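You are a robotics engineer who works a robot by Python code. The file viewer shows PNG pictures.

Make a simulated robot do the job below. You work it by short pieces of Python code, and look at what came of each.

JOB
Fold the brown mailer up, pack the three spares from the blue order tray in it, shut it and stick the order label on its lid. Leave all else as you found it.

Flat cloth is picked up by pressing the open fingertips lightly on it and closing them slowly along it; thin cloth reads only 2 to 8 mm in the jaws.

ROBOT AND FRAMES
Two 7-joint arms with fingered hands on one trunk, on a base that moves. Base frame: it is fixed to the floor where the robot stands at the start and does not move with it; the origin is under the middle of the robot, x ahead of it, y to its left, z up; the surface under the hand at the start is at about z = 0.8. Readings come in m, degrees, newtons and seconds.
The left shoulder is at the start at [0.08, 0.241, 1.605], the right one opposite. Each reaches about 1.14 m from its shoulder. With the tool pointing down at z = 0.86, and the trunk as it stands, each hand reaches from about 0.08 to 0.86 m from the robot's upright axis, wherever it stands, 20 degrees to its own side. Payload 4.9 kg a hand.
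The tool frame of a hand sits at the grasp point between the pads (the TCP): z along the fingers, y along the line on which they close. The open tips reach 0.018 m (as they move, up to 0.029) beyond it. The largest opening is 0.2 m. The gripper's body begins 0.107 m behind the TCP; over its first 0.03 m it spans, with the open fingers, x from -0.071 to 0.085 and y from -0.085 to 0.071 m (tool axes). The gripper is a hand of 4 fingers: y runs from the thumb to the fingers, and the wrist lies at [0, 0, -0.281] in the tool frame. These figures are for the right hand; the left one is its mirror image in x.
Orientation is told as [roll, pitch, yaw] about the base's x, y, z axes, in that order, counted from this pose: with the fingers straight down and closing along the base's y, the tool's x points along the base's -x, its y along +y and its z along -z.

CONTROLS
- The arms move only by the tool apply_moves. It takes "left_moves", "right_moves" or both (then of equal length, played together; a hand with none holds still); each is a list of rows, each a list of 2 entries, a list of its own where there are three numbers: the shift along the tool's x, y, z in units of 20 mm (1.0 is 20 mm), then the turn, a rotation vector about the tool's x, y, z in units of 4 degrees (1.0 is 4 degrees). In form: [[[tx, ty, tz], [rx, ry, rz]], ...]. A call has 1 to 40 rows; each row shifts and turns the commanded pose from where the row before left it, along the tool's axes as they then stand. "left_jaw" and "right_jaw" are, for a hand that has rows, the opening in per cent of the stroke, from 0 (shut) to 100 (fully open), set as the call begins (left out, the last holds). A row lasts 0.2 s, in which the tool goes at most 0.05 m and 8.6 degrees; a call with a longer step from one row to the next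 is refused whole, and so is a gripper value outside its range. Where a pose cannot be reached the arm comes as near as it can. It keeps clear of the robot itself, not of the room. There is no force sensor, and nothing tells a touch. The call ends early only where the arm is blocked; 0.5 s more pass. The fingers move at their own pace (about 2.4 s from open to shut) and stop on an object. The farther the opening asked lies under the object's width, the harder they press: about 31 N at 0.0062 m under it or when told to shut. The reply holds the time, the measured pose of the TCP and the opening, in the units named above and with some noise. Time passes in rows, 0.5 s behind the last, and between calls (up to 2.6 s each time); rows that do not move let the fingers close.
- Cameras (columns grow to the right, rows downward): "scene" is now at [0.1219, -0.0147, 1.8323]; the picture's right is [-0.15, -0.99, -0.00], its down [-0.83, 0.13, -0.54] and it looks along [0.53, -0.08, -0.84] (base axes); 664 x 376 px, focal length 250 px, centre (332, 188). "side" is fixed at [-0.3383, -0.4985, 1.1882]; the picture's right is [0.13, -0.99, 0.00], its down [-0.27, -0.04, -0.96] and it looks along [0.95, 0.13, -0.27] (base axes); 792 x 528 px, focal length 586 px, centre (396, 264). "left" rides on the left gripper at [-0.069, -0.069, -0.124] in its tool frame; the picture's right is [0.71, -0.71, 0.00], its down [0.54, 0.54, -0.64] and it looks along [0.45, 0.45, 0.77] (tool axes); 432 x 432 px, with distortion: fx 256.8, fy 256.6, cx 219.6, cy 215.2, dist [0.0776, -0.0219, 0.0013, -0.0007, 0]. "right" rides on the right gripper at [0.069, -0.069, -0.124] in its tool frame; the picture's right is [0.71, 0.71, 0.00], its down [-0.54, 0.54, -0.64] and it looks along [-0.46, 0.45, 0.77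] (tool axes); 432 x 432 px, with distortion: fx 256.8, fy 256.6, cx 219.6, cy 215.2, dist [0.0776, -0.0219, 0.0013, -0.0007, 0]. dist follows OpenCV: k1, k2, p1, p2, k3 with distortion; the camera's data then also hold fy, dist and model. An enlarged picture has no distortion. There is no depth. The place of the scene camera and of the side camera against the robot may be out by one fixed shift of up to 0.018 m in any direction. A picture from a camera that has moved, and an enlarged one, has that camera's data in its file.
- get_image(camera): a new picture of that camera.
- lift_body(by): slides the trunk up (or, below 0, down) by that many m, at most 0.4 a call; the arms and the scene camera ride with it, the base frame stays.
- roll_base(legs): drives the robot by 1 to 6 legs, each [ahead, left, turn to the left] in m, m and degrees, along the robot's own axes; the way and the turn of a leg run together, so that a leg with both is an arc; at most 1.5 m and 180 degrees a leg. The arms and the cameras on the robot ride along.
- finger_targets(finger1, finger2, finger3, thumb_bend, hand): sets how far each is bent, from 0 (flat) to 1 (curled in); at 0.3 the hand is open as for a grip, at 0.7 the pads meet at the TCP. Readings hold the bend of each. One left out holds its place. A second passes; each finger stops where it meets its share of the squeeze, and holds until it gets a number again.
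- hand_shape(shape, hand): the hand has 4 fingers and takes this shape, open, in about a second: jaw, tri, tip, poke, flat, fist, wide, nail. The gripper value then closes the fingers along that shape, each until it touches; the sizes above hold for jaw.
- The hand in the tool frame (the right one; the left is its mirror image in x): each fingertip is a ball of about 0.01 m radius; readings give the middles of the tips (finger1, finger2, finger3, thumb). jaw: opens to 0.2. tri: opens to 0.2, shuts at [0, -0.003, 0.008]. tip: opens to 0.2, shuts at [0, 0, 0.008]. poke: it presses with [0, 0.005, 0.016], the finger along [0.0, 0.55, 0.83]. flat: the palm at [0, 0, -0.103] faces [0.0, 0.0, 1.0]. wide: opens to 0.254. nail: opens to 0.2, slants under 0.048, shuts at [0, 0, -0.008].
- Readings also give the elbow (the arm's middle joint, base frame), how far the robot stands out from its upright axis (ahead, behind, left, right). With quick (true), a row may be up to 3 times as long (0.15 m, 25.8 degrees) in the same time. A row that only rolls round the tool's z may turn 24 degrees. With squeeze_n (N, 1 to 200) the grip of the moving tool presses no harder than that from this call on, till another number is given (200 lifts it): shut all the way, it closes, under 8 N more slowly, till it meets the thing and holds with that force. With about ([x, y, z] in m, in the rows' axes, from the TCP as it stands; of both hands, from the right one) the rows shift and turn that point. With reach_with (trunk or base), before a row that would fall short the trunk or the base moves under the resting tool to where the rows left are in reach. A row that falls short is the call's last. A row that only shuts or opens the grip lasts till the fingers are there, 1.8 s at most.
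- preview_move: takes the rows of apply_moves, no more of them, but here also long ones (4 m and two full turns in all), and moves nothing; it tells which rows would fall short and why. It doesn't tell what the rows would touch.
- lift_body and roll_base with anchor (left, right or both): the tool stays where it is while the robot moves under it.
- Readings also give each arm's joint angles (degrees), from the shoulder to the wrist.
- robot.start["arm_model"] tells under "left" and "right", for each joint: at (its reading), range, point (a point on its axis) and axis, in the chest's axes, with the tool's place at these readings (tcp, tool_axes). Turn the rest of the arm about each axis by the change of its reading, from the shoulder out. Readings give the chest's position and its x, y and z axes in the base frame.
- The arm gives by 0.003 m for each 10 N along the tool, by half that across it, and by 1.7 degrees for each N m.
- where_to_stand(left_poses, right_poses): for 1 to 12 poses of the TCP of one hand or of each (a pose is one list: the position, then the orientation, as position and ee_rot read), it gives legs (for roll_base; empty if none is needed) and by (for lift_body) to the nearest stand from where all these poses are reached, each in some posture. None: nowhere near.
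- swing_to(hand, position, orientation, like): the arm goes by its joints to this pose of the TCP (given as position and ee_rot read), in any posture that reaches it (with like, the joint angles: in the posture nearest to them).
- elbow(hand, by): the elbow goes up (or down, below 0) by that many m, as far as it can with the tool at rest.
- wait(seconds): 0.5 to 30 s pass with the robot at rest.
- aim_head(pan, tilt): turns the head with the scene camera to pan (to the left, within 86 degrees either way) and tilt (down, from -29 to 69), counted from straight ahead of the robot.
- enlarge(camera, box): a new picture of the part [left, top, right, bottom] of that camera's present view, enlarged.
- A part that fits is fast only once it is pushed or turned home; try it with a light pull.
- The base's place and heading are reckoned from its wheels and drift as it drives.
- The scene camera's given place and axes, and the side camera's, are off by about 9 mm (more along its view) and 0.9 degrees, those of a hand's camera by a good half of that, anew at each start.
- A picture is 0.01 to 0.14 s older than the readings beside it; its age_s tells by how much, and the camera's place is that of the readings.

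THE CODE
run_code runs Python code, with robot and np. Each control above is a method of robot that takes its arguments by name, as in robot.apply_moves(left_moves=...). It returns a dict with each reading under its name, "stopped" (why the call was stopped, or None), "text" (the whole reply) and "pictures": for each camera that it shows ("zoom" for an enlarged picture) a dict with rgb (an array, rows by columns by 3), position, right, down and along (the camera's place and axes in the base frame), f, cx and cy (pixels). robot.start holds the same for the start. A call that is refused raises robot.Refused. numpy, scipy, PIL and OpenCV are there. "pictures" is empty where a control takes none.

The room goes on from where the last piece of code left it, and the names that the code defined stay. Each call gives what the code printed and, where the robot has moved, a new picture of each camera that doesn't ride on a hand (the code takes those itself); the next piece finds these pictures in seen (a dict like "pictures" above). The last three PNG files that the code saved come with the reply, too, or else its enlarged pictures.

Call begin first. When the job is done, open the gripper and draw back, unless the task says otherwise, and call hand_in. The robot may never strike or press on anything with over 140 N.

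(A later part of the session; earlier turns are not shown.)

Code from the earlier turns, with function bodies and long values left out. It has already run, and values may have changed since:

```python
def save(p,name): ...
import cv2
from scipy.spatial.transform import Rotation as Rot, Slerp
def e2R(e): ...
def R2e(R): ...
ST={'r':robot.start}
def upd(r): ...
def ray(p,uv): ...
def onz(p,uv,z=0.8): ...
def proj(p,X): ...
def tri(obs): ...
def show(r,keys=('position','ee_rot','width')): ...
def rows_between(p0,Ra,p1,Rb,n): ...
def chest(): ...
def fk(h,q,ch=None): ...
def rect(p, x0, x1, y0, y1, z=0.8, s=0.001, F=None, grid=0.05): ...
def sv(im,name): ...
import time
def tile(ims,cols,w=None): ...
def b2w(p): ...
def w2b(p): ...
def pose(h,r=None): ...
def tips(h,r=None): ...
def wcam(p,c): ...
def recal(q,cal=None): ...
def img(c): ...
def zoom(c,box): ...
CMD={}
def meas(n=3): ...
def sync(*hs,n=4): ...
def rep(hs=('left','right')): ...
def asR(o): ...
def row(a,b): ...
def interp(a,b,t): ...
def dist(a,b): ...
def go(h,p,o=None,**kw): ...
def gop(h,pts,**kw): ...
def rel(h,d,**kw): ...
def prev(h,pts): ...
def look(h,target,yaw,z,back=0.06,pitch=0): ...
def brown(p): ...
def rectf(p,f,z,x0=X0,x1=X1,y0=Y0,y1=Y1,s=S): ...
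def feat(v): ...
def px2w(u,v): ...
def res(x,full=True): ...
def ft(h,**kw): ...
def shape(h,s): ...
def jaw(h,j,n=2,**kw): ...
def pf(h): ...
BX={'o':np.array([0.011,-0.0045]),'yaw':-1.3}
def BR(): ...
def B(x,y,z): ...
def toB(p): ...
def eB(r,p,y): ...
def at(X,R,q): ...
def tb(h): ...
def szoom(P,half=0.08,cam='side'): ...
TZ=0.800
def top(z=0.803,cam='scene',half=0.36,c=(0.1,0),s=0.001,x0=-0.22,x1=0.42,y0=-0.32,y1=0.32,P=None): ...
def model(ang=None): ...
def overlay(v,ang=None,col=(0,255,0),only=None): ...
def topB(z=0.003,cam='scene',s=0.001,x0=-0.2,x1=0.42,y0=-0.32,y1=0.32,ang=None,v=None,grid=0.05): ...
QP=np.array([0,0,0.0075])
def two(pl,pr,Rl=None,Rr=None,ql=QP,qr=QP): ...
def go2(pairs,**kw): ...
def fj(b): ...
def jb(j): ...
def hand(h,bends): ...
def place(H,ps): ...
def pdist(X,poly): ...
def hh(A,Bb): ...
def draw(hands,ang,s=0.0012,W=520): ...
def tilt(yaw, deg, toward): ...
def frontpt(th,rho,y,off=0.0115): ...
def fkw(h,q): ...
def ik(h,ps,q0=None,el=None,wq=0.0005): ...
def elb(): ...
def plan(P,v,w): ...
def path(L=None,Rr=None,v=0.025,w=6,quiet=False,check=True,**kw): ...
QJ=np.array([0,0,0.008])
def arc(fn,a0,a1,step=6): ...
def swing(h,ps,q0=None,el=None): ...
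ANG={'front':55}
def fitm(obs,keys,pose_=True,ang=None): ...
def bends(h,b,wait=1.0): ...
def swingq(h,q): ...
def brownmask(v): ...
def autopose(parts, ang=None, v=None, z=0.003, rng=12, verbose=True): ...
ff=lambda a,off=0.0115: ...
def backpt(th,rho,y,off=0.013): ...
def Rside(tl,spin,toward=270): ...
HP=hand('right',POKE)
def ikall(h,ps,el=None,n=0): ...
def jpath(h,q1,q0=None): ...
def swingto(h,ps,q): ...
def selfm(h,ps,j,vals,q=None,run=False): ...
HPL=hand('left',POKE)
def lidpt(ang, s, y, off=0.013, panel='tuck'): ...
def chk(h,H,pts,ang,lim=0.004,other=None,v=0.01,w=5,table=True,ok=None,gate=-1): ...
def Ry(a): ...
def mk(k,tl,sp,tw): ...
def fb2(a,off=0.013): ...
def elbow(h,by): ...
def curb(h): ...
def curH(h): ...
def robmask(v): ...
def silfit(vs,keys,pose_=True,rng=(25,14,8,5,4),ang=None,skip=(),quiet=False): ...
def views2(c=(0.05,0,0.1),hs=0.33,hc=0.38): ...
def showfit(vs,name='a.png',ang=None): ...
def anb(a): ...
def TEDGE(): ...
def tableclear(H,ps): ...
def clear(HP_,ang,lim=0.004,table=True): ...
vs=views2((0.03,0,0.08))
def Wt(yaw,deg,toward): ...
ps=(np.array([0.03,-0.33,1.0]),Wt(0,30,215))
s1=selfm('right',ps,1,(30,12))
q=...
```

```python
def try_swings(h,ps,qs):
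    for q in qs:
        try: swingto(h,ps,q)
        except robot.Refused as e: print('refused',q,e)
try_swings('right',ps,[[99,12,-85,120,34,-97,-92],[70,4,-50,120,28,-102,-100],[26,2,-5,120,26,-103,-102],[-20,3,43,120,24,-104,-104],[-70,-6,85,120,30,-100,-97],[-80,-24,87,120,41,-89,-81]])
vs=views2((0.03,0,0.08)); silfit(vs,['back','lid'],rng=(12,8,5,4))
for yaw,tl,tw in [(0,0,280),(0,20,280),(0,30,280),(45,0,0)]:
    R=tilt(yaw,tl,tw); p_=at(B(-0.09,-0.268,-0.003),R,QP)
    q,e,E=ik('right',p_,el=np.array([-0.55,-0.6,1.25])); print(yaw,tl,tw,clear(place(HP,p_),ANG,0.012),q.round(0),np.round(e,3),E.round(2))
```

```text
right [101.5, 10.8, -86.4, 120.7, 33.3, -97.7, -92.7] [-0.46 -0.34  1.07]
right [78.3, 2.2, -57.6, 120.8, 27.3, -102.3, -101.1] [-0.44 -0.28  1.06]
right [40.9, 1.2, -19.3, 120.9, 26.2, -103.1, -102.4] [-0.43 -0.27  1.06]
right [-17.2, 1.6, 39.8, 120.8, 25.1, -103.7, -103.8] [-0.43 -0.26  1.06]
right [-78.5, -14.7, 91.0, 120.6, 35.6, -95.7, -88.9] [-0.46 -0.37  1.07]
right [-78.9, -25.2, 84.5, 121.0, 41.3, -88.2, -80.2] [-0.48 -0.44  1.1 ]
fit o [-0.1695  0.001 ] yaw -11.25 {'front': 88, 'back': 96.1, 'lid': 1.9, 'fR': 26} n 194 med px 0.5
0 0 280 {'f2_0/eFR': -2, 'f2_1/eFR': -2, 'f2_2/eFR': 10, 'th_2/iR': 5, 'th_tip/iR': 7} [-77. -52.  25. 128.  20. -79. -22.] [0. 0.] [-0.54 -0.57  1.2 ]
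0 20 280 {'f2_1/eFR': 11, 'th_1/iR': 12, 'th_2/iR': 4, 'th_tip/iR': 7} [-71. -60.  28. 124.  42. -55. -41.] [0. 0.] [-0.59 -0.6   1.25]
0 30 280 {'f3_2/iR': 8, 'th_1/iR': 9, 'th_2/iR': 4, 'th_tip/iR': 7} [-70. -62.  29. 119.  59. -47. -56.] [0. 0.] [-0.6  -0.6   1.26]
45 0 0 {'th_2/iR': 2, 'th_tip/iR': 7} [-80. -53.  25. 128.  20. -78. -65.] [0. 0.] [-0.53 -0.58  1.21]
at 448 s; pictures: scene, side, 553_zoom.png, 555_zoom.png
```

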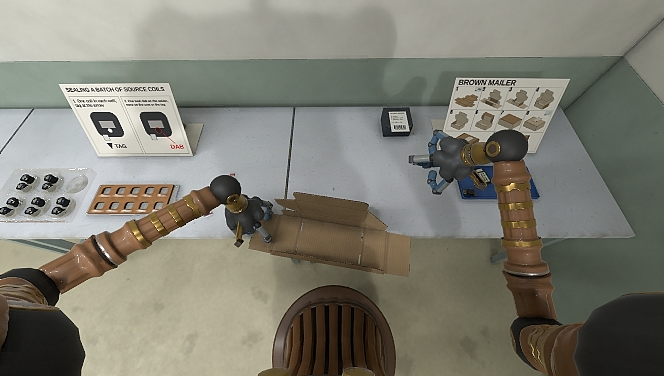

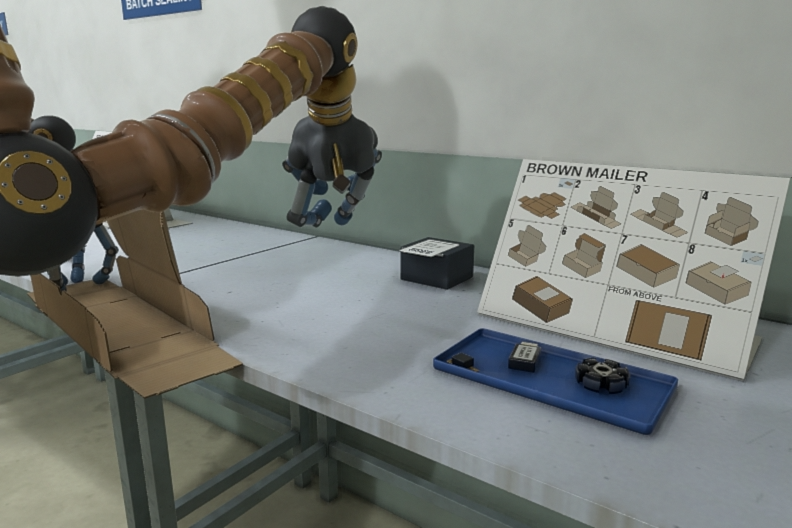

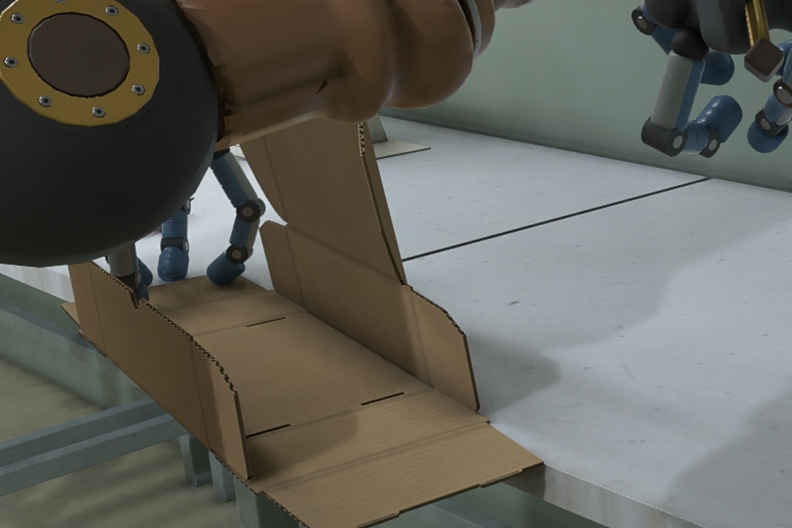

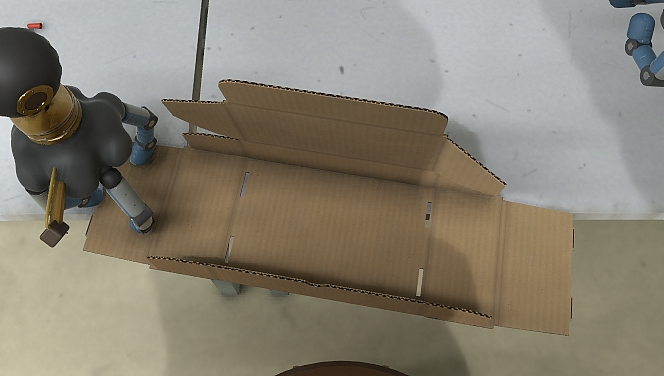

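```python
R=tilt(5,18,280)
pts=[at(B(0.0,-0.36,0.13),R,QP),at(B(-0.1,-0.29,0.08),R,QP),at(B(-0.1,-0.262,0.03),R,QP),at(B(-0.098,-0.262,-0.002),R,QP)]
chk('right',HP,pts,ANG,ok=())
gop('right',pts); elb()
piv=B(0.01,0.24,0); p0=B(-0.085,-0.262,-0.002)
def rotp(p,a): return piv+Rot.from_euler('z',a,degrees=True).apply(p-piv)
pts=[at(rotp(p0,a),R,QP) for a in np.linspace(0,10.5,8)]; print(pts[-1][0])
gop('right',pts,v=0.008); elb()
BX['o']=rotp(B(0,0,0),10.2)[:2]; BX['yaw']+=10.2
vs=views2((0.03,0,0.08)); silfit(vs,['back','lid']); showfit(vs); tb('left')
```

```text
chk {} 
right p [-0.3177 -0.238   0.8043] e [17.8  1.4 -6.2] err mm [-1.   1.2 -0.8] deg [-0.2 -0.1 -0.2] w 0.0002 q [-36.9, -46.4, 22.8, 125.6, 33.8, -76.5, -69.7]
left elbow W [-0.378  0.566  1.212]
right elbow W [-0.71  -0.432  1.168]
[-0.2145 -0.2686  0.8051]
right p [-0.2132 -0.2667  0.8033] e [18.   1.5 -6.1] err mm [ 1.2  1.9 -1.8] deg [ 0.1 -0.  -0.1] w 0.0002 q [-43.6, -34.0, 37.0, 117.5, 37.3, -85.7, -74.2]
left elbow W [-0.377  0.563  1.215]
right elbow W [-0.624 -0.415  1.116]
fit o [-0.1258 -0.0059] yaw -1.57 {'front': 88, 'back': 94.8, 'lid': 2.3, 'fR': 26} n 167 med px 0.4
left tips B mm [[-29.2, 229.4, 14.0], [46.4, 246.8, 14.5], [26.8, 293.8, 11.3], [0.5, 291.5, 11.8]] [0.47, 0.56, 0.66, 0.66]
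at 457 s; pictures: scene, side, a.png
```

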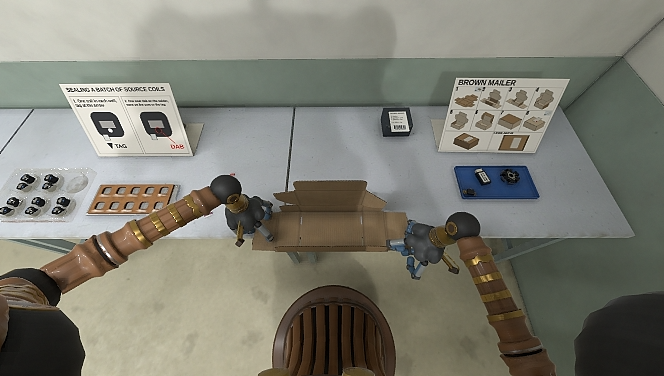

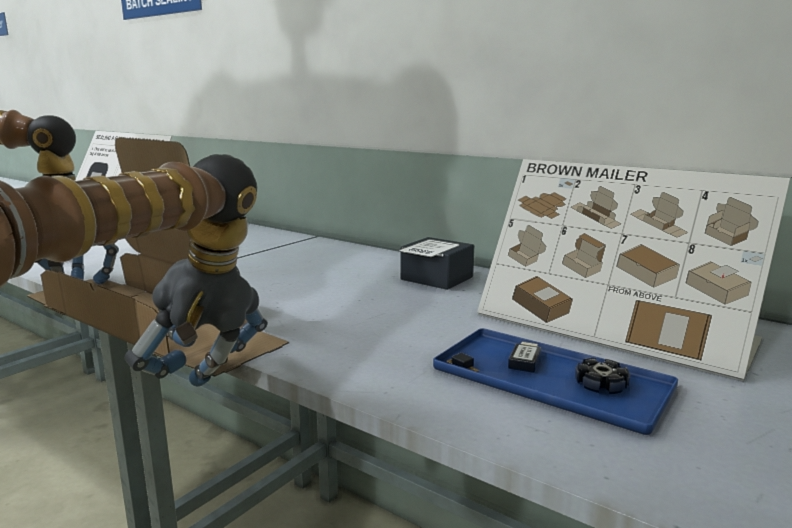

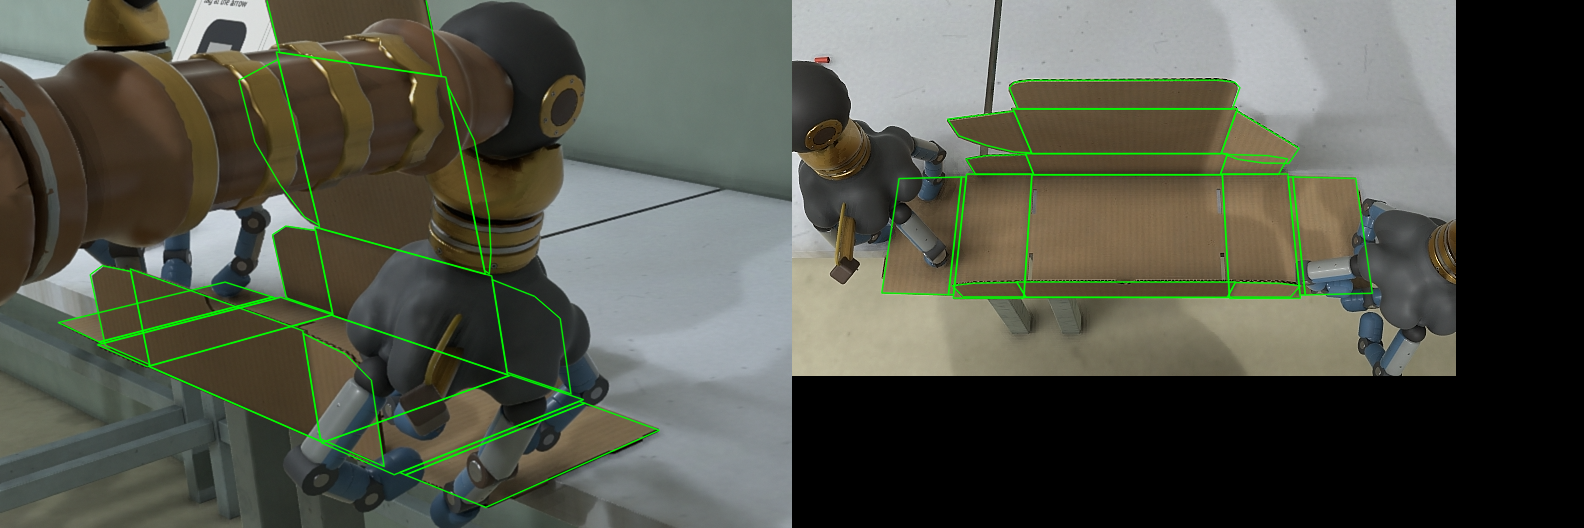

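```python
rel('left',[0,0,0.022],v=0.003,quiet=True); gop('left',[(CMD['left'][0]+[0,0.01,0.07],None)])
shape('left','jaw'); shape('left','poke'); upd(robot.wait(seconds=1)); pf('left')
vs=views2((0.03,0,0.08)); silfit(vs,['back','lid'],rng=(12,8,5,4))
RL=tilt(-180,18,75); RR=CMD['right'][1]
pts=[at(B(-0.098,0.27,0.08),RL,QP),at(B(-0.098,0.262,0.03),RL,QP),at(B(-0.096,0.262,-0.002),RL,QP)]
chk('left',HPL,pts,ANG,ok=())
gop('left',pts); elb()
BX['o']=np.array([-0.101,0.0+BX['o'][1]]); BX['yaw']=-1.6
go2([two(B(-0.0835,0.262,-0.002),B(-0.0835,-0.262,-0.002))],v=0.004)
go2([two(B(-0.095,0.262,0.0),B(-0.095,-0.262,0.0)),two(B(-0.095,0.27,0.06),B(-0.095,-0.27,0.06)),two(B(-0.03,0.33,0.12),B(-0.03,-0.33,0.12))])
r=upd(robot.lift_body(by=0.1,anchor='both')); rep(); elb()
vs=views2((0.03,0,0.08)); silfit(vs,['back','lid','fR']); showfit(vs)
```

```text
left p [-0.1056  0.2824  0.9048] e [  -0.1   -0.1 -132.1] err mm [-1.3  1.2  0.8] deg [-0.   0.1  0.2] w 0.0512 q [82.4, 57.1, -121.4, 123.1, 45.9, -86.0, 10.6]
poke [0.75, 0.75, 0.75, 0.82] [[-0.0341, -0.0001, -0.0383], [0.0, 0.0342, -0.0397], [0.0342, -0.0005, -0.0385], [0.0004, 0.0003, 0.0079]] 0.0
fit o [-0.1256 -0.0063] yaw -1.28 {'front': 88, 'back': 94.4, 'lid': 2.4, 'fR': 26} n 176 med px 0.4
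chk {} 
left p [-0.2151  0.2627  0.8053] e [ 17.5  -4.6 177.8] err mm [-0.   2.6  0.2] deg [-0.1  0.  -0.2] w 0.0 q [86.9, 64.9, -141.3, 116.5, 56.4, -53.3, -45.0]
left elbow W [-0.417  0.624  1.284]
right elbow W [-0.625 -0.416  1.115]
left p [-0.1773  0.2604  0.8065] e [ 17.4  -4.6 178. ] err mm [-0.8  0.2  1.4] deg [ 0.  0. -0.] w 0.0 q [83.1, 64.1, -137.4, 113.3, 59.9, -54.2, -46.0]
right p [-0.1931 -0.2679  0.8068] e [17.9  1.6 -6.1] err mm [-1.3  0.2  1.7] deg [-0.   0.1 -0.1] w 0.0002 q [-45.0, -31.3, 39.5, 116.1, 36.9, -87.6, -74.8]
left p [-0.1218  0.3292  0.9288] e [ 17.4  -4.6 177.9] err mm [-0.7  2.6  1.7] deg [ 0.   0.  -0.1] w 0.0 q [84.1, 76.1, -125.6, 118.5, 76.7, -59.6, -53.2]
right p [-0.1406 -0.3379  0.9278] e [17.8  1.8 -6.1] err mm [-0.4 -0.3  0.7] deg [-0.1  0.3 -0.1] w 0.0002 q [-60.1, -29.2, 66.2, 122.3, 46.3, -104.7, -73.6]
left p [-0.121   0.3297  0.9294] e [ 17.4  -4.6 178. ] err mm [0.1 3.  2.3] deg [ 0.  0. -0.] w 0.0 q [82.3, 68.4, -131.0, 107.4, 72.2, -54.8, -57.8]
right p [-0.139  -0.338   0.9268] e [17.8  1.5 -6.1] err mm [ 1.3 -0.4 -0.3] deg [-0.1 -0.  -0.1] w 0.0002 q [-58.0, -29.8, 58.5, 110.9, 43.0, -91.9, -78.8]
left elbow W [-0.376  0.632  1.414]
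right elbow W [-0.559 -0.436  1.206]
fit o [-0.1018 -0.0082] yaw -1.75 {'front': 88, 'back': 93.4, 'lid': 2.3, 'fR': 27.1} n 263 med px 0.5
at 474 s; pictures: scene, side, a.png
```

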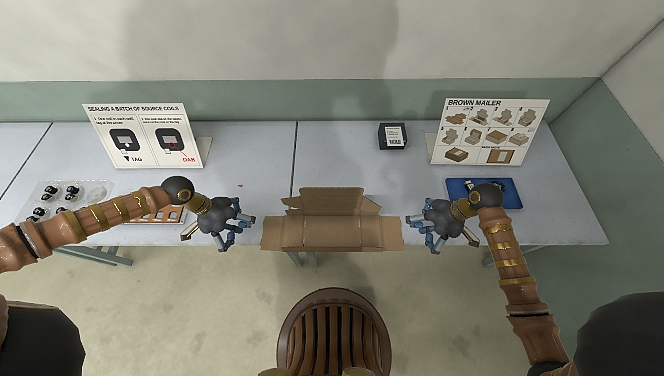

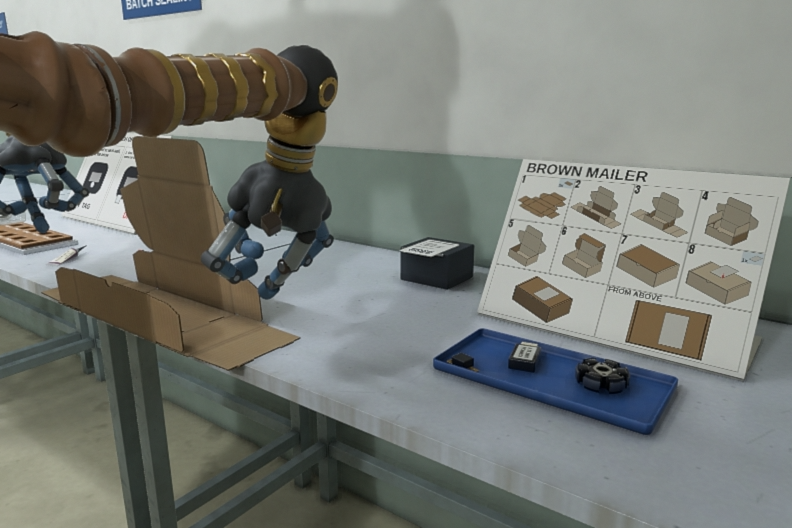

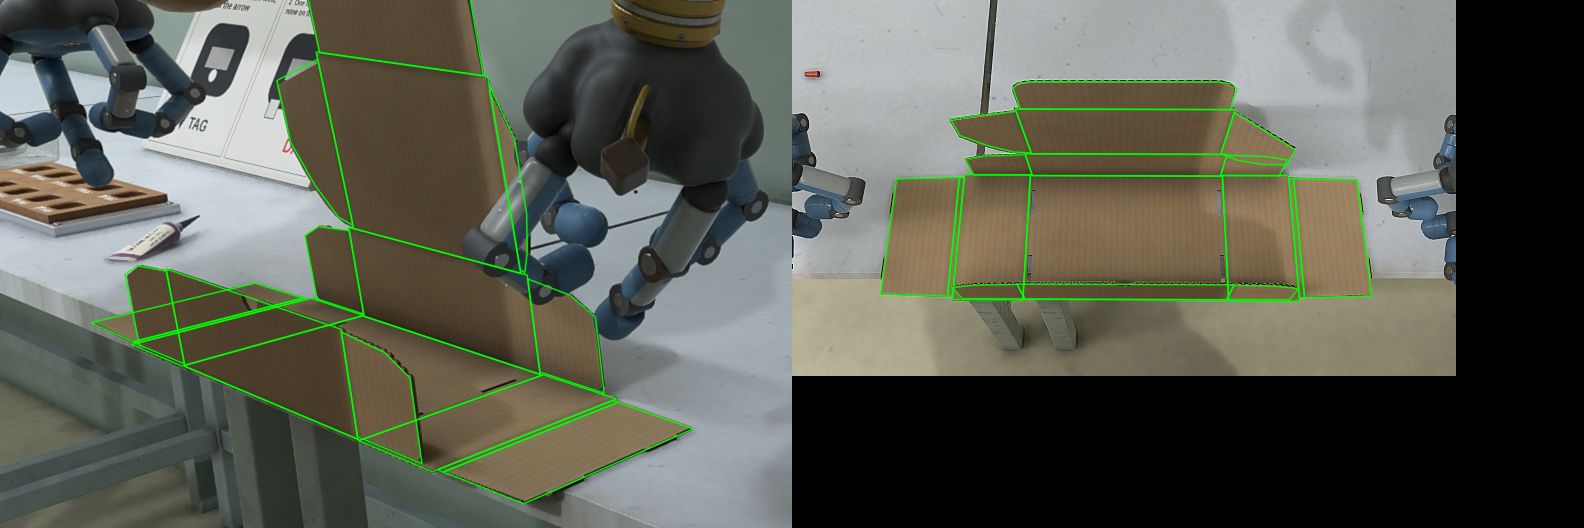

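```python
shape('left','jaw'); bl=[0.58,0.52,0.52,0.58]; bends('left',bl)
HL=hand('left',bl); Rl=eB(0,0,-135); pl=at(B(-0.008,0.055,0.013),Rl,QJ); PL=place(HL,pl)
print(clear(PL,ANG,0.012,table=False))
pts=[(B(-0.02,0.25,0.14),Rl),(B(-0.015,0.055,0.13),Rl),(pl[0]+[0,0,0.012],Rl)]
chk('left',HL,pts,ANG,lim=0.01,ok=())
gop('left',pts,v=0.02); go('left',pl[0]+[0,0,-0.006],v=0.003); tb('left'); elb()
ft('right',thumb_bend=0.15); upd(robot.wait(seconds=1)); pf('right')
save(szoom(CMD['right'][0]+[0,0,0.06],0.2),'a.png')
```

```text
fingers [0.57, 0.52, 0.52, 0.57] [[-0.0417, 0.0008, 0.0079], [0.0002, 0.0545, 0.0073], [0.0555, 0.0003, 0.0094], [0.0004, -0.0427, 0.0077]] 0.0448
{'f1_2/floor': 6, 'f1_tip/floor': 0, 'f2_2/floor': 6, 'f2_tip/floor': 0, 'f3_2/floor': 6, 'f3_tip/floor': 0, 'th_2/floor': 6, 'th_tip/floor': 0, 'f1_0/front': 6, 'f1_1/front': 4, 'th_0/front': 6, 'th_1/front': 4, 'f2_0/back': 10, 'f2_1/back': 8, 'f3_0/back': 10, 'f3_1/back': 8, 'f2_0/lid': 10, 'f2_1/lid': 10, 'f3_0/lid': 10, 'f3_1/lid': 10, 'palm/lid': 7, 'wrist/tuck': 7, 'th_0/eFL': 9, 'th_1/eFL': 6, 'f3_0/eBL': 10, 'f3_1/eBL': 8, 'f3_0/fL': 10, 'f3_1/fL': 11}
chk {'f2_1/fL': 6, 'f2_0/fL': 8, 'f2_1/lid': 4, 'f2_0/lid': 6, 'palm/tuck': 3, 'f3_0/fL': 6, 'f3_1/fL': 4, 'f3_0/lid': 6, 'f3_1/lid': 5, 'palm/lid': 5, 'f1_1/front': 5, 'th_1/front': 5, 'wrist/tuck': 7, 'th_1/eFL': 7, 'f1_0/front': 8, 'th_0/front': 8, 'f2_1/back': 7, 'f3_1/back': 7, 'f3_1/eBL': 8} 
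left p [-0.1057  0.0521  0.8328] e [   0.    -0.2 -136.5] err mm [ 2.4  5.  -0.2] deg [-0.1  0.1  0.2] w 0.0448 q [55.2, 33.8, -118.9, 96.5, 29.6, -80.0, 17.3]
left p [-0.1068  0.0501  0.8233] e [   0.2   -0.1 -136.4] err mm [1.3 3.1 8.3] deg [-0.2 -0.1  0.3] w 0.044 q [54.9, 33.2, -119.0, 94.7, 29.2, -78.4, 17.0]
left tips B mm [[-35.5, 27.8, 15.5], [32.1, 19.9, 16.2], [32.9, 97.6, 15.2], [-36.9, 88.4, 15.5]] [0.57, 0.52, 0.52, 0.57]
left elbow W [-0.306  0.4    1.217]
right elbow W [-0.56  -0.437  1.208]
fingers [0.75, 0.75, 0.75, 0.16] [[0.0341, -0.0003, -0.0397], [-0.0002, 0.0348, -0.0395], [-0.0356, 0.0003, -0.0386], [0.0002, -0.1392, -0.0086]] 0.1319
at 488 s; pictures: scene, side, a.png
```

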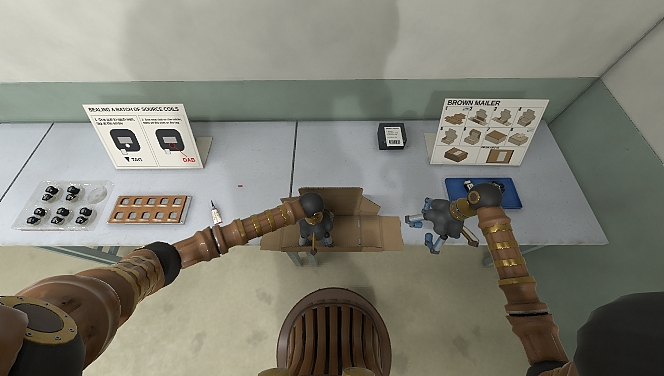

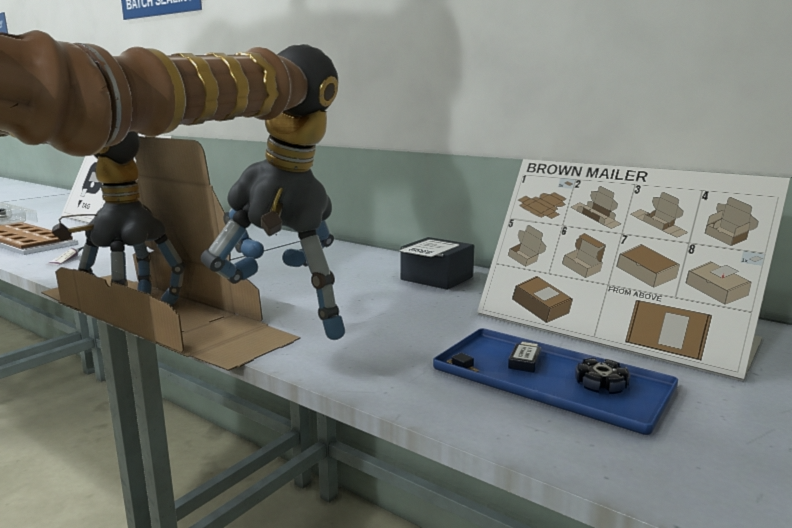

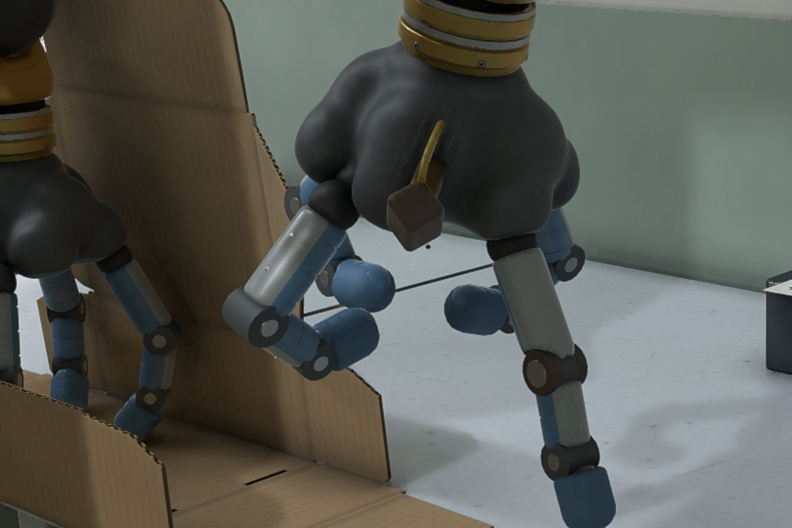

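```python
from scipy.optimize import minimize
PT=['curl','curl','curl',0.1]; HT={h:hand(h,PT) for h in ('left','right')}; QT=np.array([0,-0.139,-0.009])
class Scene:
    def __init__(s,ang,skip=()):
        M=model(ang); s.names=[n for n in M if n not in skip]; A=[];E=[];NN=[];PI=[]
        s.n=[];s.p0=[]
        for k,n in enumerate(s.names):
            p=M[n]; nn=np.cross(p[1]-p[0],p[2]-p[1]); nn/=np.linalg.norm(nn); s.n.append(nn); s.p0.append(p[0]@nn)
            for i in range(len(p)): A.append(p[i]); e=p[(i+1)%len(p)]-p[i]; E.append(e); NN.append(np.cross(nn,e)); PI.append(k)
        s.A=np.array(A);s.E=np.array(E);s.NN=np.array(NN);s.n=np.array(s.n);s.p0=np.array(s.p0); s.st=np.searchsorted(PI,np.arange(len(s.names))); s.EE=(s.E**2).sum(1); s.AE=(s.A*s.E).sum(1); s.AN=(s.A*s.NN).sum(1); s.AA=(s.A**2).sum(1)
    def d(s,S):
        X=S[:,:3]; xe=X@s.E.T-s.AE; t=np.clip(xe/s.EE,0,1)
        d2=(X**2).sum(1)[:,None]-2*X@s.A.T+s.AA-2*t*xe+t*t*s.EE
        de=np.sqrt(np.maximum(np.minimum.reduceat(d2,s.st,axis=1),0)); ins=np.minimum.reduceat(X@s.NN.T-s.AN,s.st,axis=1)>=0
        return np.where(ins,np.abs(X@s.n.T-s.p0),de)-S[:,3:4]-0.0015
def tabd(S):
    X=S[:,:3]@BR().T+B(0,0,0); dx=-0.1475+0.0286*X[:,1]-X[:,0]; dz=X[:,2]-TZ
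    return np.where(dx<0,dz,np.hypot(dx,np.maximum(dz,0)))-S[:,3]
def optpath(h,H,Q,samples,x0,touch,other=None,cap=0.012,tipn=('th_tip','th_2'),reg=0.00002,tries=12,seed=0,nk=2,spread=25):
    # samples: (u in 0..1, point W, ang); x: nk knots of (yaw, lean x, lean y) deg
    SC=[Scene(a) for _,_,a in samples]; N=np.array(H[1]); rs=np.random.RandomState(seed); x0=np.array(x0,float).reshape(nk,3)
    isT=N==tipn[0]; isD=N==tipn[1]
    def Rof(x,u):
        y,lx,ly=[np.interp(u,np.linspace(0,1,nk),x[:,i]) for i in range(3)]
        return tilt(y,np.hypot(lx,ly),np.degrees(np.arctan2(ly,lx)))
    def cost(x,full=False):
        x=x.reshape(nk,3); c=0; mn=9
        for (u,P,_),sc in zip(samples,SC):
            S_,_n=place(H,at(P,Rof(x,u),Q)); D=sc.d(S_)
            D[isT]=1
            D[isD]+=0.008
            for t in touch:
                j=sc.names.index(t); D[N==tipn[0][:3]+'1',j]+=0.006; D[isD,j]+=0.003
            td=tabd(S_); td[isT|isD]+=0.008
            dd=np.minimum(D.min(1),td)
            if other is not None:
                O=other[0]; dd=np.minimum(dd,(np.linalg.norm(S_[:,None,:3]-O[None,::2,:3],axis=2)-O[None,::2,3]).min(1)-S_[:,3]-0.008)
            c+=(np.maximum(cap-dd,0)**2).sum()*1e4; mn=min(mn,dd.min())
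        c+=reg*((x-x0)**2).sum()*10
        return (c,mn) if full else c
    best=None
    for i in range(tries):
        xs=x0.ravel()+(rs.randn(nk*3)*spread if i else 0); r=minimize(cost,xs,method='Powell',options=dict(maxfev=350,xtol=0.5,ftol=0.01))
        if best is None or r.fun<best.fun: best=r
        if cost(best.x,True)[1]>cap*0.7: break
    x=best.x.reshape(nk,3); print('opt',x.round(0).tolist(),'min clear mm',round(cost(best.x,True)[1]*1000,1))
    return (lambda u:Rof(x,u)),x
def earpt(n,a,rho=0.058,z=0.028,off=0.0115):
    sx=-1 if n[1]=='F' else 1; sy=-1 if n[2]=='R' else 1; t=np.radians(a)
    d=np.array([-sx*np.sin(t),sy*np.cos(t)]); o=np.array([sx*np.cos(t),sy*np.sin(t)])
    p=np.array([sx*0.0757,sy*0.1175])+rho*d+off*o; return B(p[0],p[1],z)
ANG.update(back=91); PL=place(HL,pose('left'))
t0=time.time()
sm=[(a/138,earpt('eFR',a),{**ANG,'eFR':a}) for a in np.linspace(0,138,7)]
RoF,xF=optpath('right',HT['right'],QT,sm,[[130,-5,-25],[150,-5,-25]],['eFR'],PL); print(time.time()-t0)
sm=[(a/138,earpt('eBR',a),{**ANG,'eFR':88,'eBR':a}) for a in np.linspace(0,138,7)]
RoB,xB=optpath('right',HT['right'],QT,sm,[[190,0,-8],[150,-10,-15]],['eBR'],PL); print(time.time()-t0)
for n,Ro in (('eFR',RoF),('eBR',RoB)):
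    for a in (0,69,138):
        ps=at(earpt(n,a),Ro(a/138),QT); q,e,E=ik('right',ps,q0=[-60,-25,55,100,30,-85,150]); print(n,a,q.round(0),np.round(e,3),E.round(2))
```

```text
opt [[114.0, -11.0, -20.0], [137.0, 7.0, -8.0]] min clear mm 10.7
2.6229050159454346
opt [[194.0, 14.0, -0.0], [144.0, 11.0, -10.0]] min clear mm 10.9
5.072083950042725
eFR 0 [-34. -44.  15. 106.  32. -49. 164.] [0. 0.] [-0.71 -0.41  1.26]
eFR 69 [-50. -36.  26. 106.  29. -67. 164.] [0. 0.] [-0.62 -0.43  1.22]
eFR 138 [-62. -29.  32. 106.  26. -83. 163.] [0. 0.] [-0.55 -0.42  1.2 ]
eBR 0 [-18.  18.  36.  66. -14. -94.  61.] [0. 0.] [-0.31 -0.22  1.19]
eBR 69 [-93. -28.  69.  88.  36. -89. 121.] [0. 0.] [-0.43 -0.44  1.2 ]
eBR 138 [-69. -20.  49.  96.  28. -90. 146.] [0. 0.] [-0.5  -0.37  1.18]
at 488 s; pictures: none, as the robot has not moved
```

```python
rel('right',[0,0,0.02],quiet=True)
ft('right',finger2=0.1); upd(robot.wait(seconds=0.5)); ft('right',thumb_bend=0.95); upd(robot.wait(seconds=1.5)); pf('right')
save(szoom(CMD['right'][0]+[0,0,0.06],0.2),'a.png')
PT=['curl',0.1,'curl',0.95]; HT={h:hand(h,PT) for h in ('left','right')}; QT=np.array([0,0.139,-0.010]); TN=('f2_tip','f2_2')
sm=[(a/138,earpt('eFR',a),{**ANG,'eFR':a}) for a in np.linspace(0,138,7)]
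RoF,xF=optpath('right',HT['right'],QT,sm,[[-50,-5,-20],[-35,0,-15]],['eFR'],PL,tipn=TN)
sm=[(a/138,earpt('eBR',a),{**ANG,'eFR':88,'eBR':a}) for a in np.linspace(0,138,7)]
RoB,xB=optpath('right',HT['right'],QT,sm,[[14,10,-3],[-36,8,-10]],['eBR'],PL,tipn=TN)
for n,Ro in (('eFR',RoF),('eBR',RoB)):
    for a in (0,69,138):
        ps=at(earpt(n,a),Ro(a/138),QT); q,e,E=ik('right',ps); print(n,a,q.round(0),np.round(e,3),E.round(2))
```

```text
fingers [0.75, 0.22, 0.75, 0.96] [[0.0341, -0.0003, -0.0397], [-0.0007, 0.1223, -0.003], [-0.0356, 0.0003, -0.0386], [-0.0002, 0.0307, -0.037]] 0.0309
opt [[-62.0, -13.0, -16.0], [-48.0, 10.0, -12.0]] min clear mm 10.7
opt [[18.0, 16.0, 2.0], [-35.0, 11.0, -10.0]] min clear mm 11.0
eFR 0 [-16. -41.  11. 106.  27. -53. -33.] [0. 0.] [-0.73 -0.32  1.24]
eFR 69 [-37. -32.  23. 106.  26. -71. -24.] [0. 0.] [-0.64 -0.38  1.21]
eFR 138 [-50. -26.  28. 104.  27. -86. -20.] [0. 0.] [-0.57 -0.38  1.19]
eBR 0 [ -18.   20.   36.   62.  -18.  -94. -122.] [0. 0.] [-0.29 -0.21  1.2 ]
eBR 69 [-90. -20.  75.  87.  26. -94. -67.] [0. 0.] [-0.44 -0.39  1.18]
eBR 138 [-61. -17.  44.  96.  24. -91. -38.] [0. 0.] [-0.51 -0.35  1.17]
at 493 s; pictures: scene, side, a.png
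```

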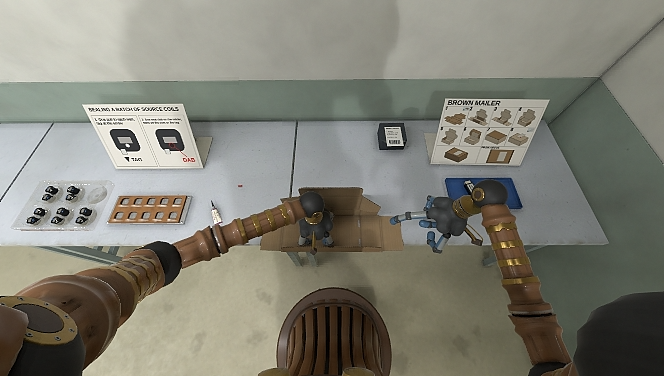

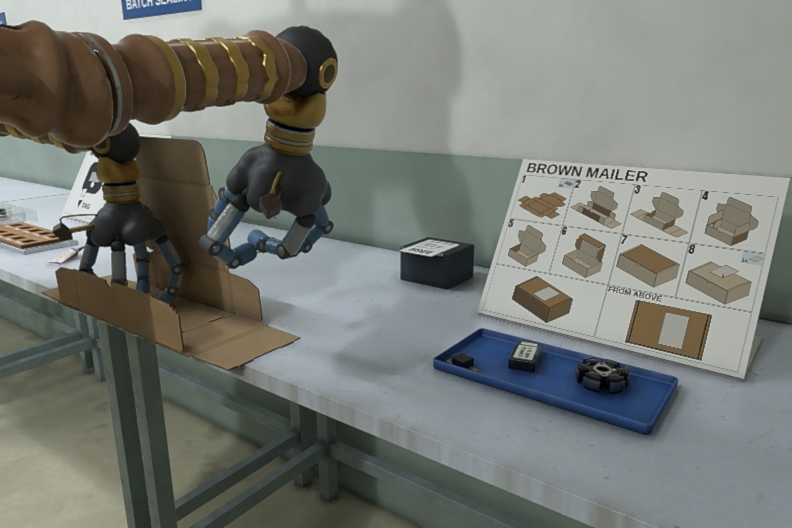

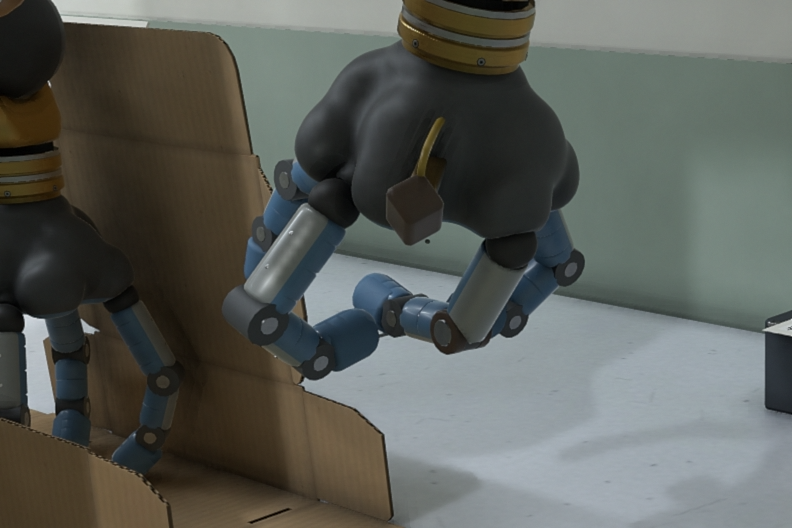

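```python
ft('right',finger2=0.1); upd(robot.wait(seconds=1.5)); pf('right')
ft('right',finger2=0.15); upd(robot.wait(seconds=1.5)); pf('right')
v=szoom(tips('right')[1]+[0,-0.05,0.04],0.15,'scene'); save(v,'a.png')
def dots(v,HP_,col=(255,0,0)):
    im=np.asarray(v['rgb'] if isinstance(v,dict) else v).astype('uint8').copy()
    for s in HP_[0]:
        X=B(*s[:3]); uv=proj(v,X)[0]; cv2.circle(im,(int(uv[0]),int(uv[1])),int(s[3]/((X-v['position'])@v['along'])*v['f']),col,1,cv2.LINE_AA)
    return im
v1=szoom(CMD['right'][0]+[0,0.03,0.06],0.2)
sv(tile([dots(v,place(hand('right',['curl',0.15,'curl',0.92]),pose('right'))),dots(v1,place(hand('right',['curl',0.15,'curl',0.92]),pose('right')))],2),'a.png')
```

```text
fingers [0.75, 0.1, 0.75, 0.96] [[0.0341, -0.0003, -0.0397], [-0.0001, 0.1376, -0.0087], [-0.0356, 0.0003, -0.0386], [-0.0002, 0.0307, -0.037]] 0.0306
fingers [0.75, 0.15, 0.75, 0.96] [[0.0341, -0.0003, -0.0397], [-0.0011, 0.1329, -0.0044], [-0.0356, 0.0003, -0.0386], [-0.0002, 0.0307, -0.037]] 0.0306
at 498 s; pictures: scene, side, a.png
```

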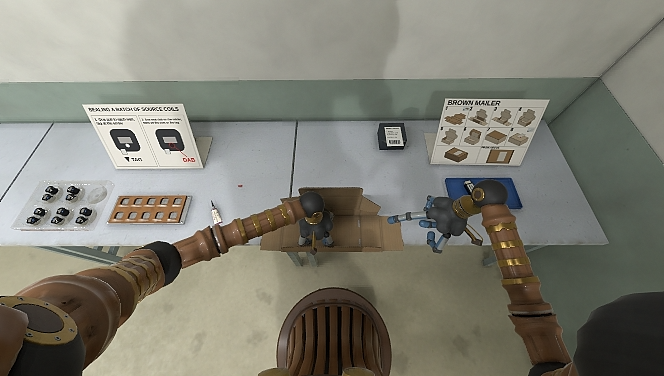

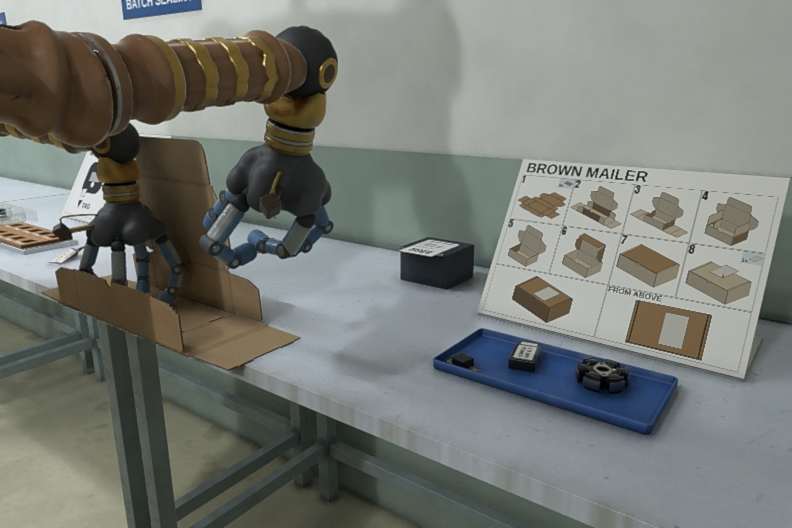

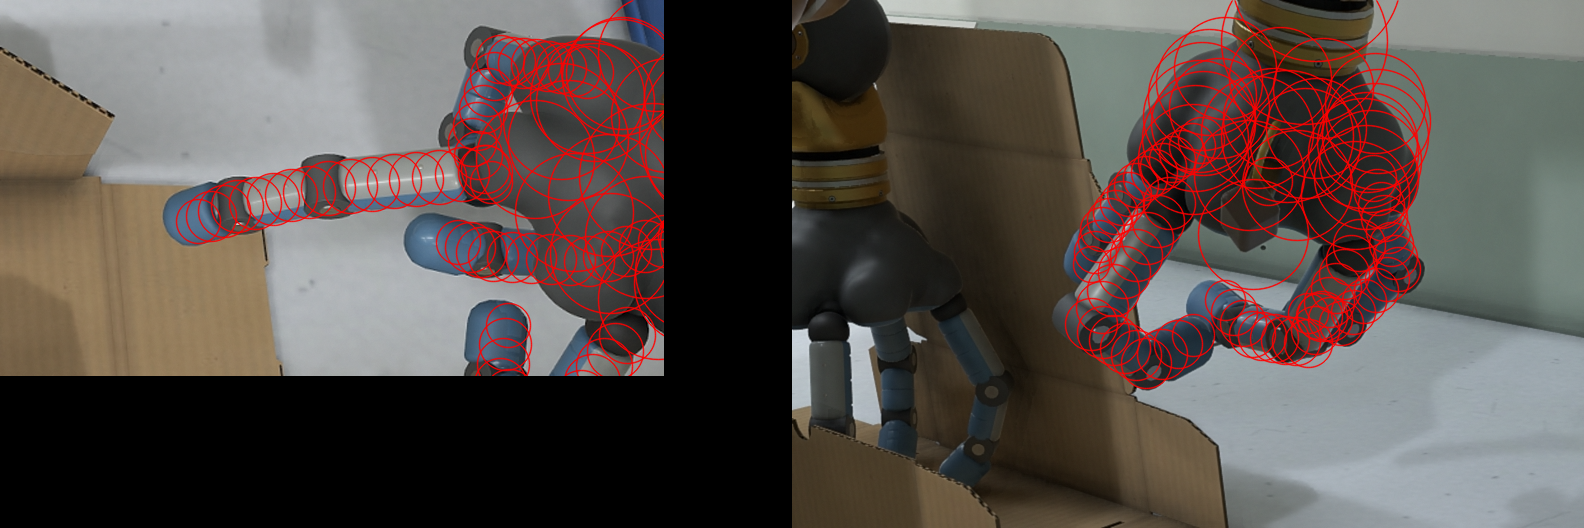

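```python
ft('right',finger2=0.1); upd(robot.wait(seconds=0.5)); pf('right')
PT=['curl',0.1,'curl',0.93]; HT={h:hand(h,PT) for h in ('left','right')}; QT=np.array([0,0.1385,-0.0095])
vs=views2((0.03,0,0.08)); silfit(vs,['back','lid','fR'],rng=(10,6,4))
fe=lambda a,off=0.0115: at(earpt('eFR',a,off=off),RoF(max(a,0)/138),QT)
pts=[at(B(-0.11,-0.26,0.12),RoF(0),QT),at(B(-0.11,-0.2,0.05),RoF(0),QT),fe(0,0.025)]
chk('right',HT['right'],pts,ANG,lim=0.008,ok=(),other=PL)
gop('right',pts,v=0.02); elb()
gop('right',[fe(0)]+arc(fe,0,60,8),v=0.01)
ims=[overlay(szoom(B(-0.03,-0.12,0.04),0.16,c),{**ANG,'eFR':60},only=['eFR','front','sR']) for c in ('side','scene')]
gop('right',arc(fe,60,138,8),v=0.01)
ims+=[overlay(szoom(B(-0.03,-0.12,0.04),0.16,c),{**ANG,'eFR':138},only=['eFR','front','sR']) for c in ('side','scene')]
sv(tile(ims,2),'a.png')
```

```text
fingers [0.75, 0.11, 0.75, 0.95] [[0.0341, -0.0003, -0.0397], [0.0004, 0.1376, -0.0085], [-0.0356, 0.0003, -0.0386], [-0.0002, 0.0307, -0.037]] 0.031
fit o [-0.1018 -0.0076] yaw -1.67 {'front': 88, 'back': 93.9, 'lid': 1.5, 'fR': 25.6} n 176 med px 0.5
chk {} (164, 'f2_tip', 'f1_1')
right p [-0.3228 -0.2329  0.775 ] e [ 19.1   8.  -62.1] err mm [1.1 0.5 0.7] deg [-0.  -0.1 -0.1] w 0.031 q [-10.6, -42.6, 9.8, 107.0, 27.1, -53.2, -37.6]
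left elbow W [-0.306  0.4    1.219]
right elbow W [-0.742 -0.297  1.251]
right p [-0.2531 -0.2327  0.7962] e [ 11.   10.4 -56.6] err mm [-0.3 -0.3  2.7] deg [ 0.2 -0.2 -0.4] w 0.0309 q [-15.8, -30.9, 13.8, 106.9, 22.4, -73.4, -35.2]
right p [-0.2363 -0.1767  0.8166] e [  1.1  16.1 -49.4] err mm [3.  0.1 0.2] deg [ 0.1  0.1 -0.3] w 0.0307 q [-20.7, -21.7, 11.4, 104.8, 18.4, -91.1, -32.6]
at 509 s; pictures: scene, side, a.png
```

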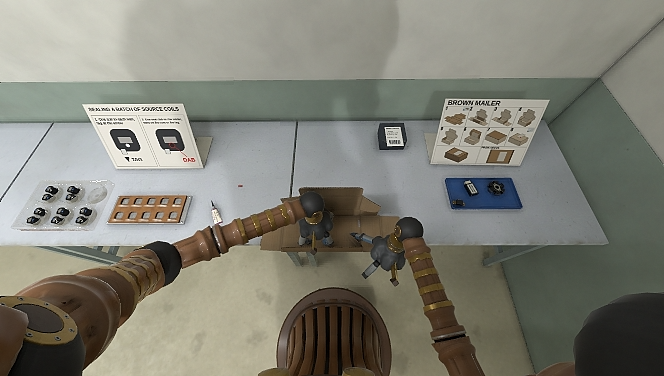

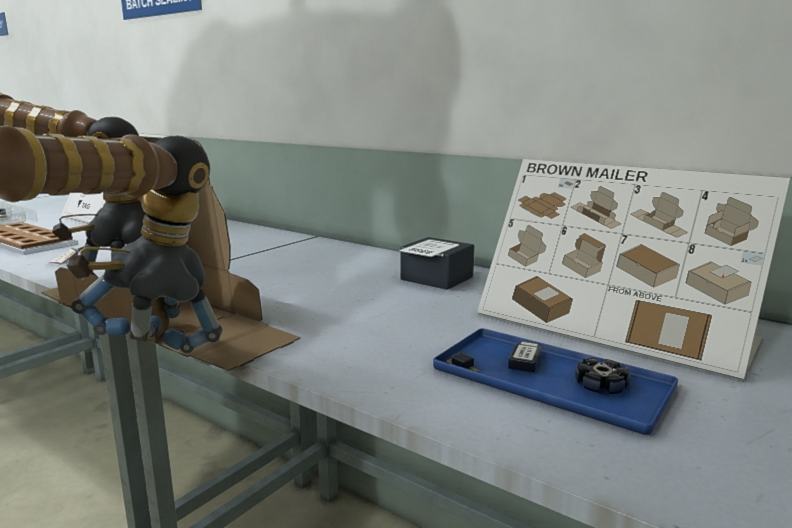

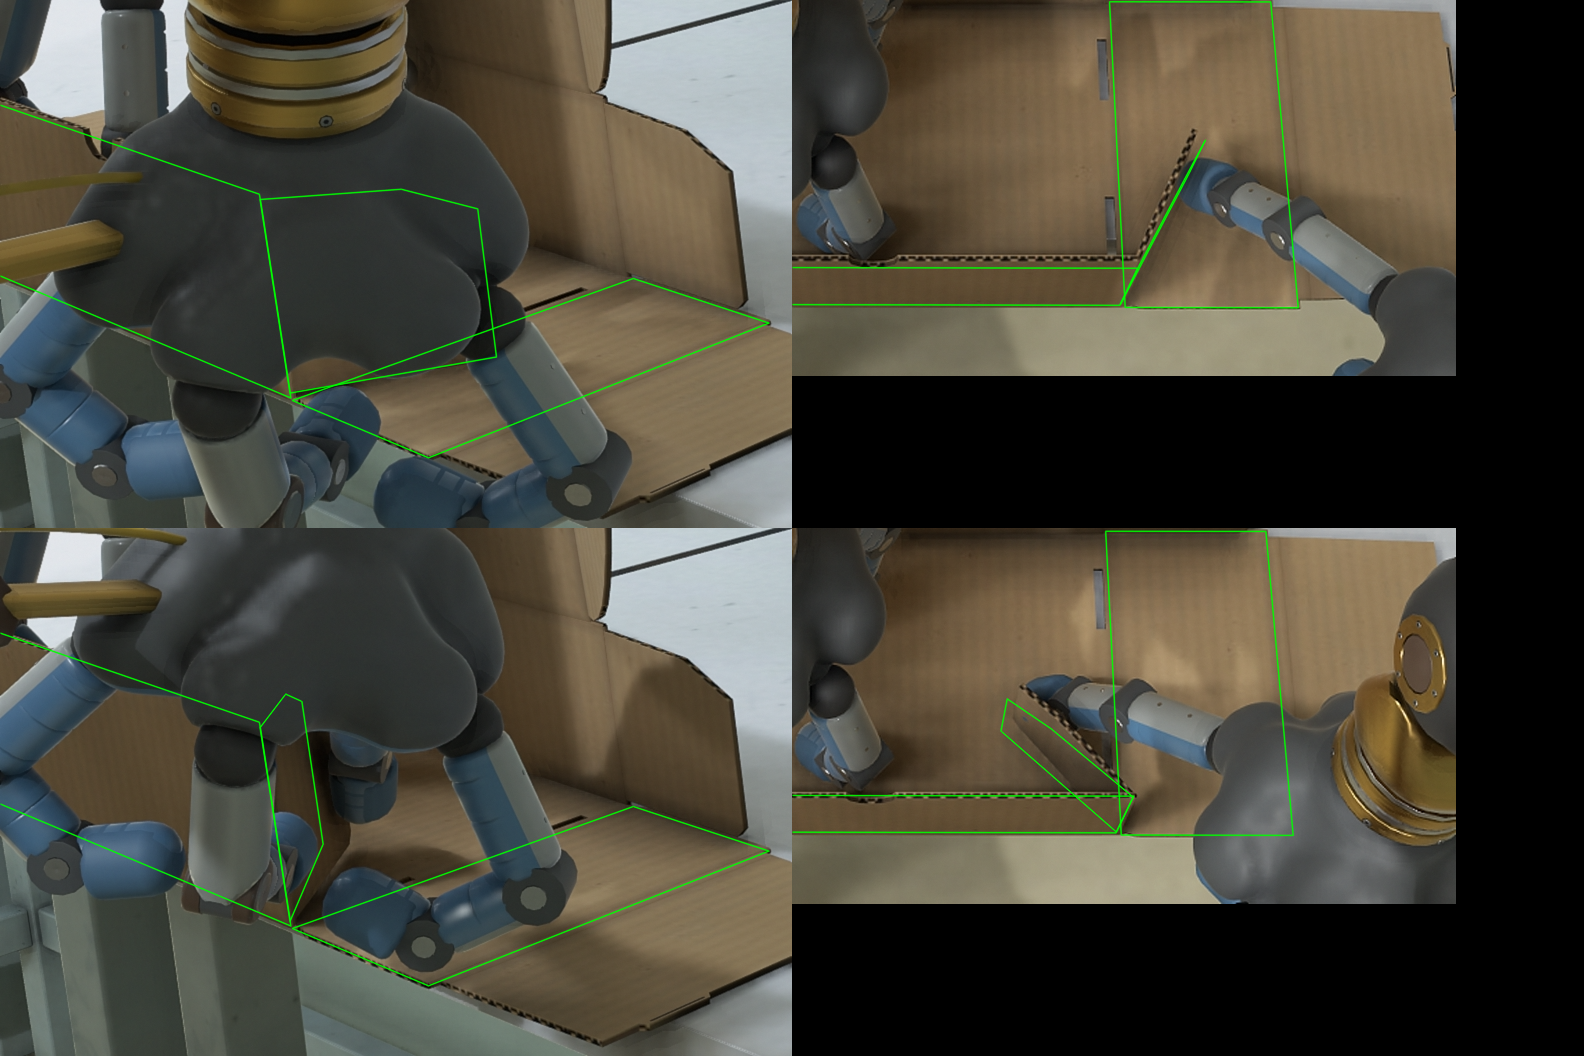

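```python
gop('right',arc(fe,138,60,8),v=0.01)
def eview(ns,ang,name='a.png',half=0.14,cs=('scene',)):
    sy=-1 if ns[0][2]=='R' else 1
    ims=[overlay(szoom(B(0,sy*0.12,0.04),half,c),ang,only=list(ns)) for c in cs]; sv(tile(ims,2,1000 if len(cs)==1 else None),name)
ANG['eFR']=90; eview(['eFR'],ANG)
```

```text
right p [-0.2522 -0.2339  0.7949] e [ 10.8  10.4 -56.5] err mm [ 0.5 -1.4  1.4] deg [ 0.1 -0.  -0.3] w 0.0307 q [-15.7, -30.8, 13.9, 106.7, 22.3, -73.6, -35.4]
at 511 s; pictures: scene, side, a.png
```

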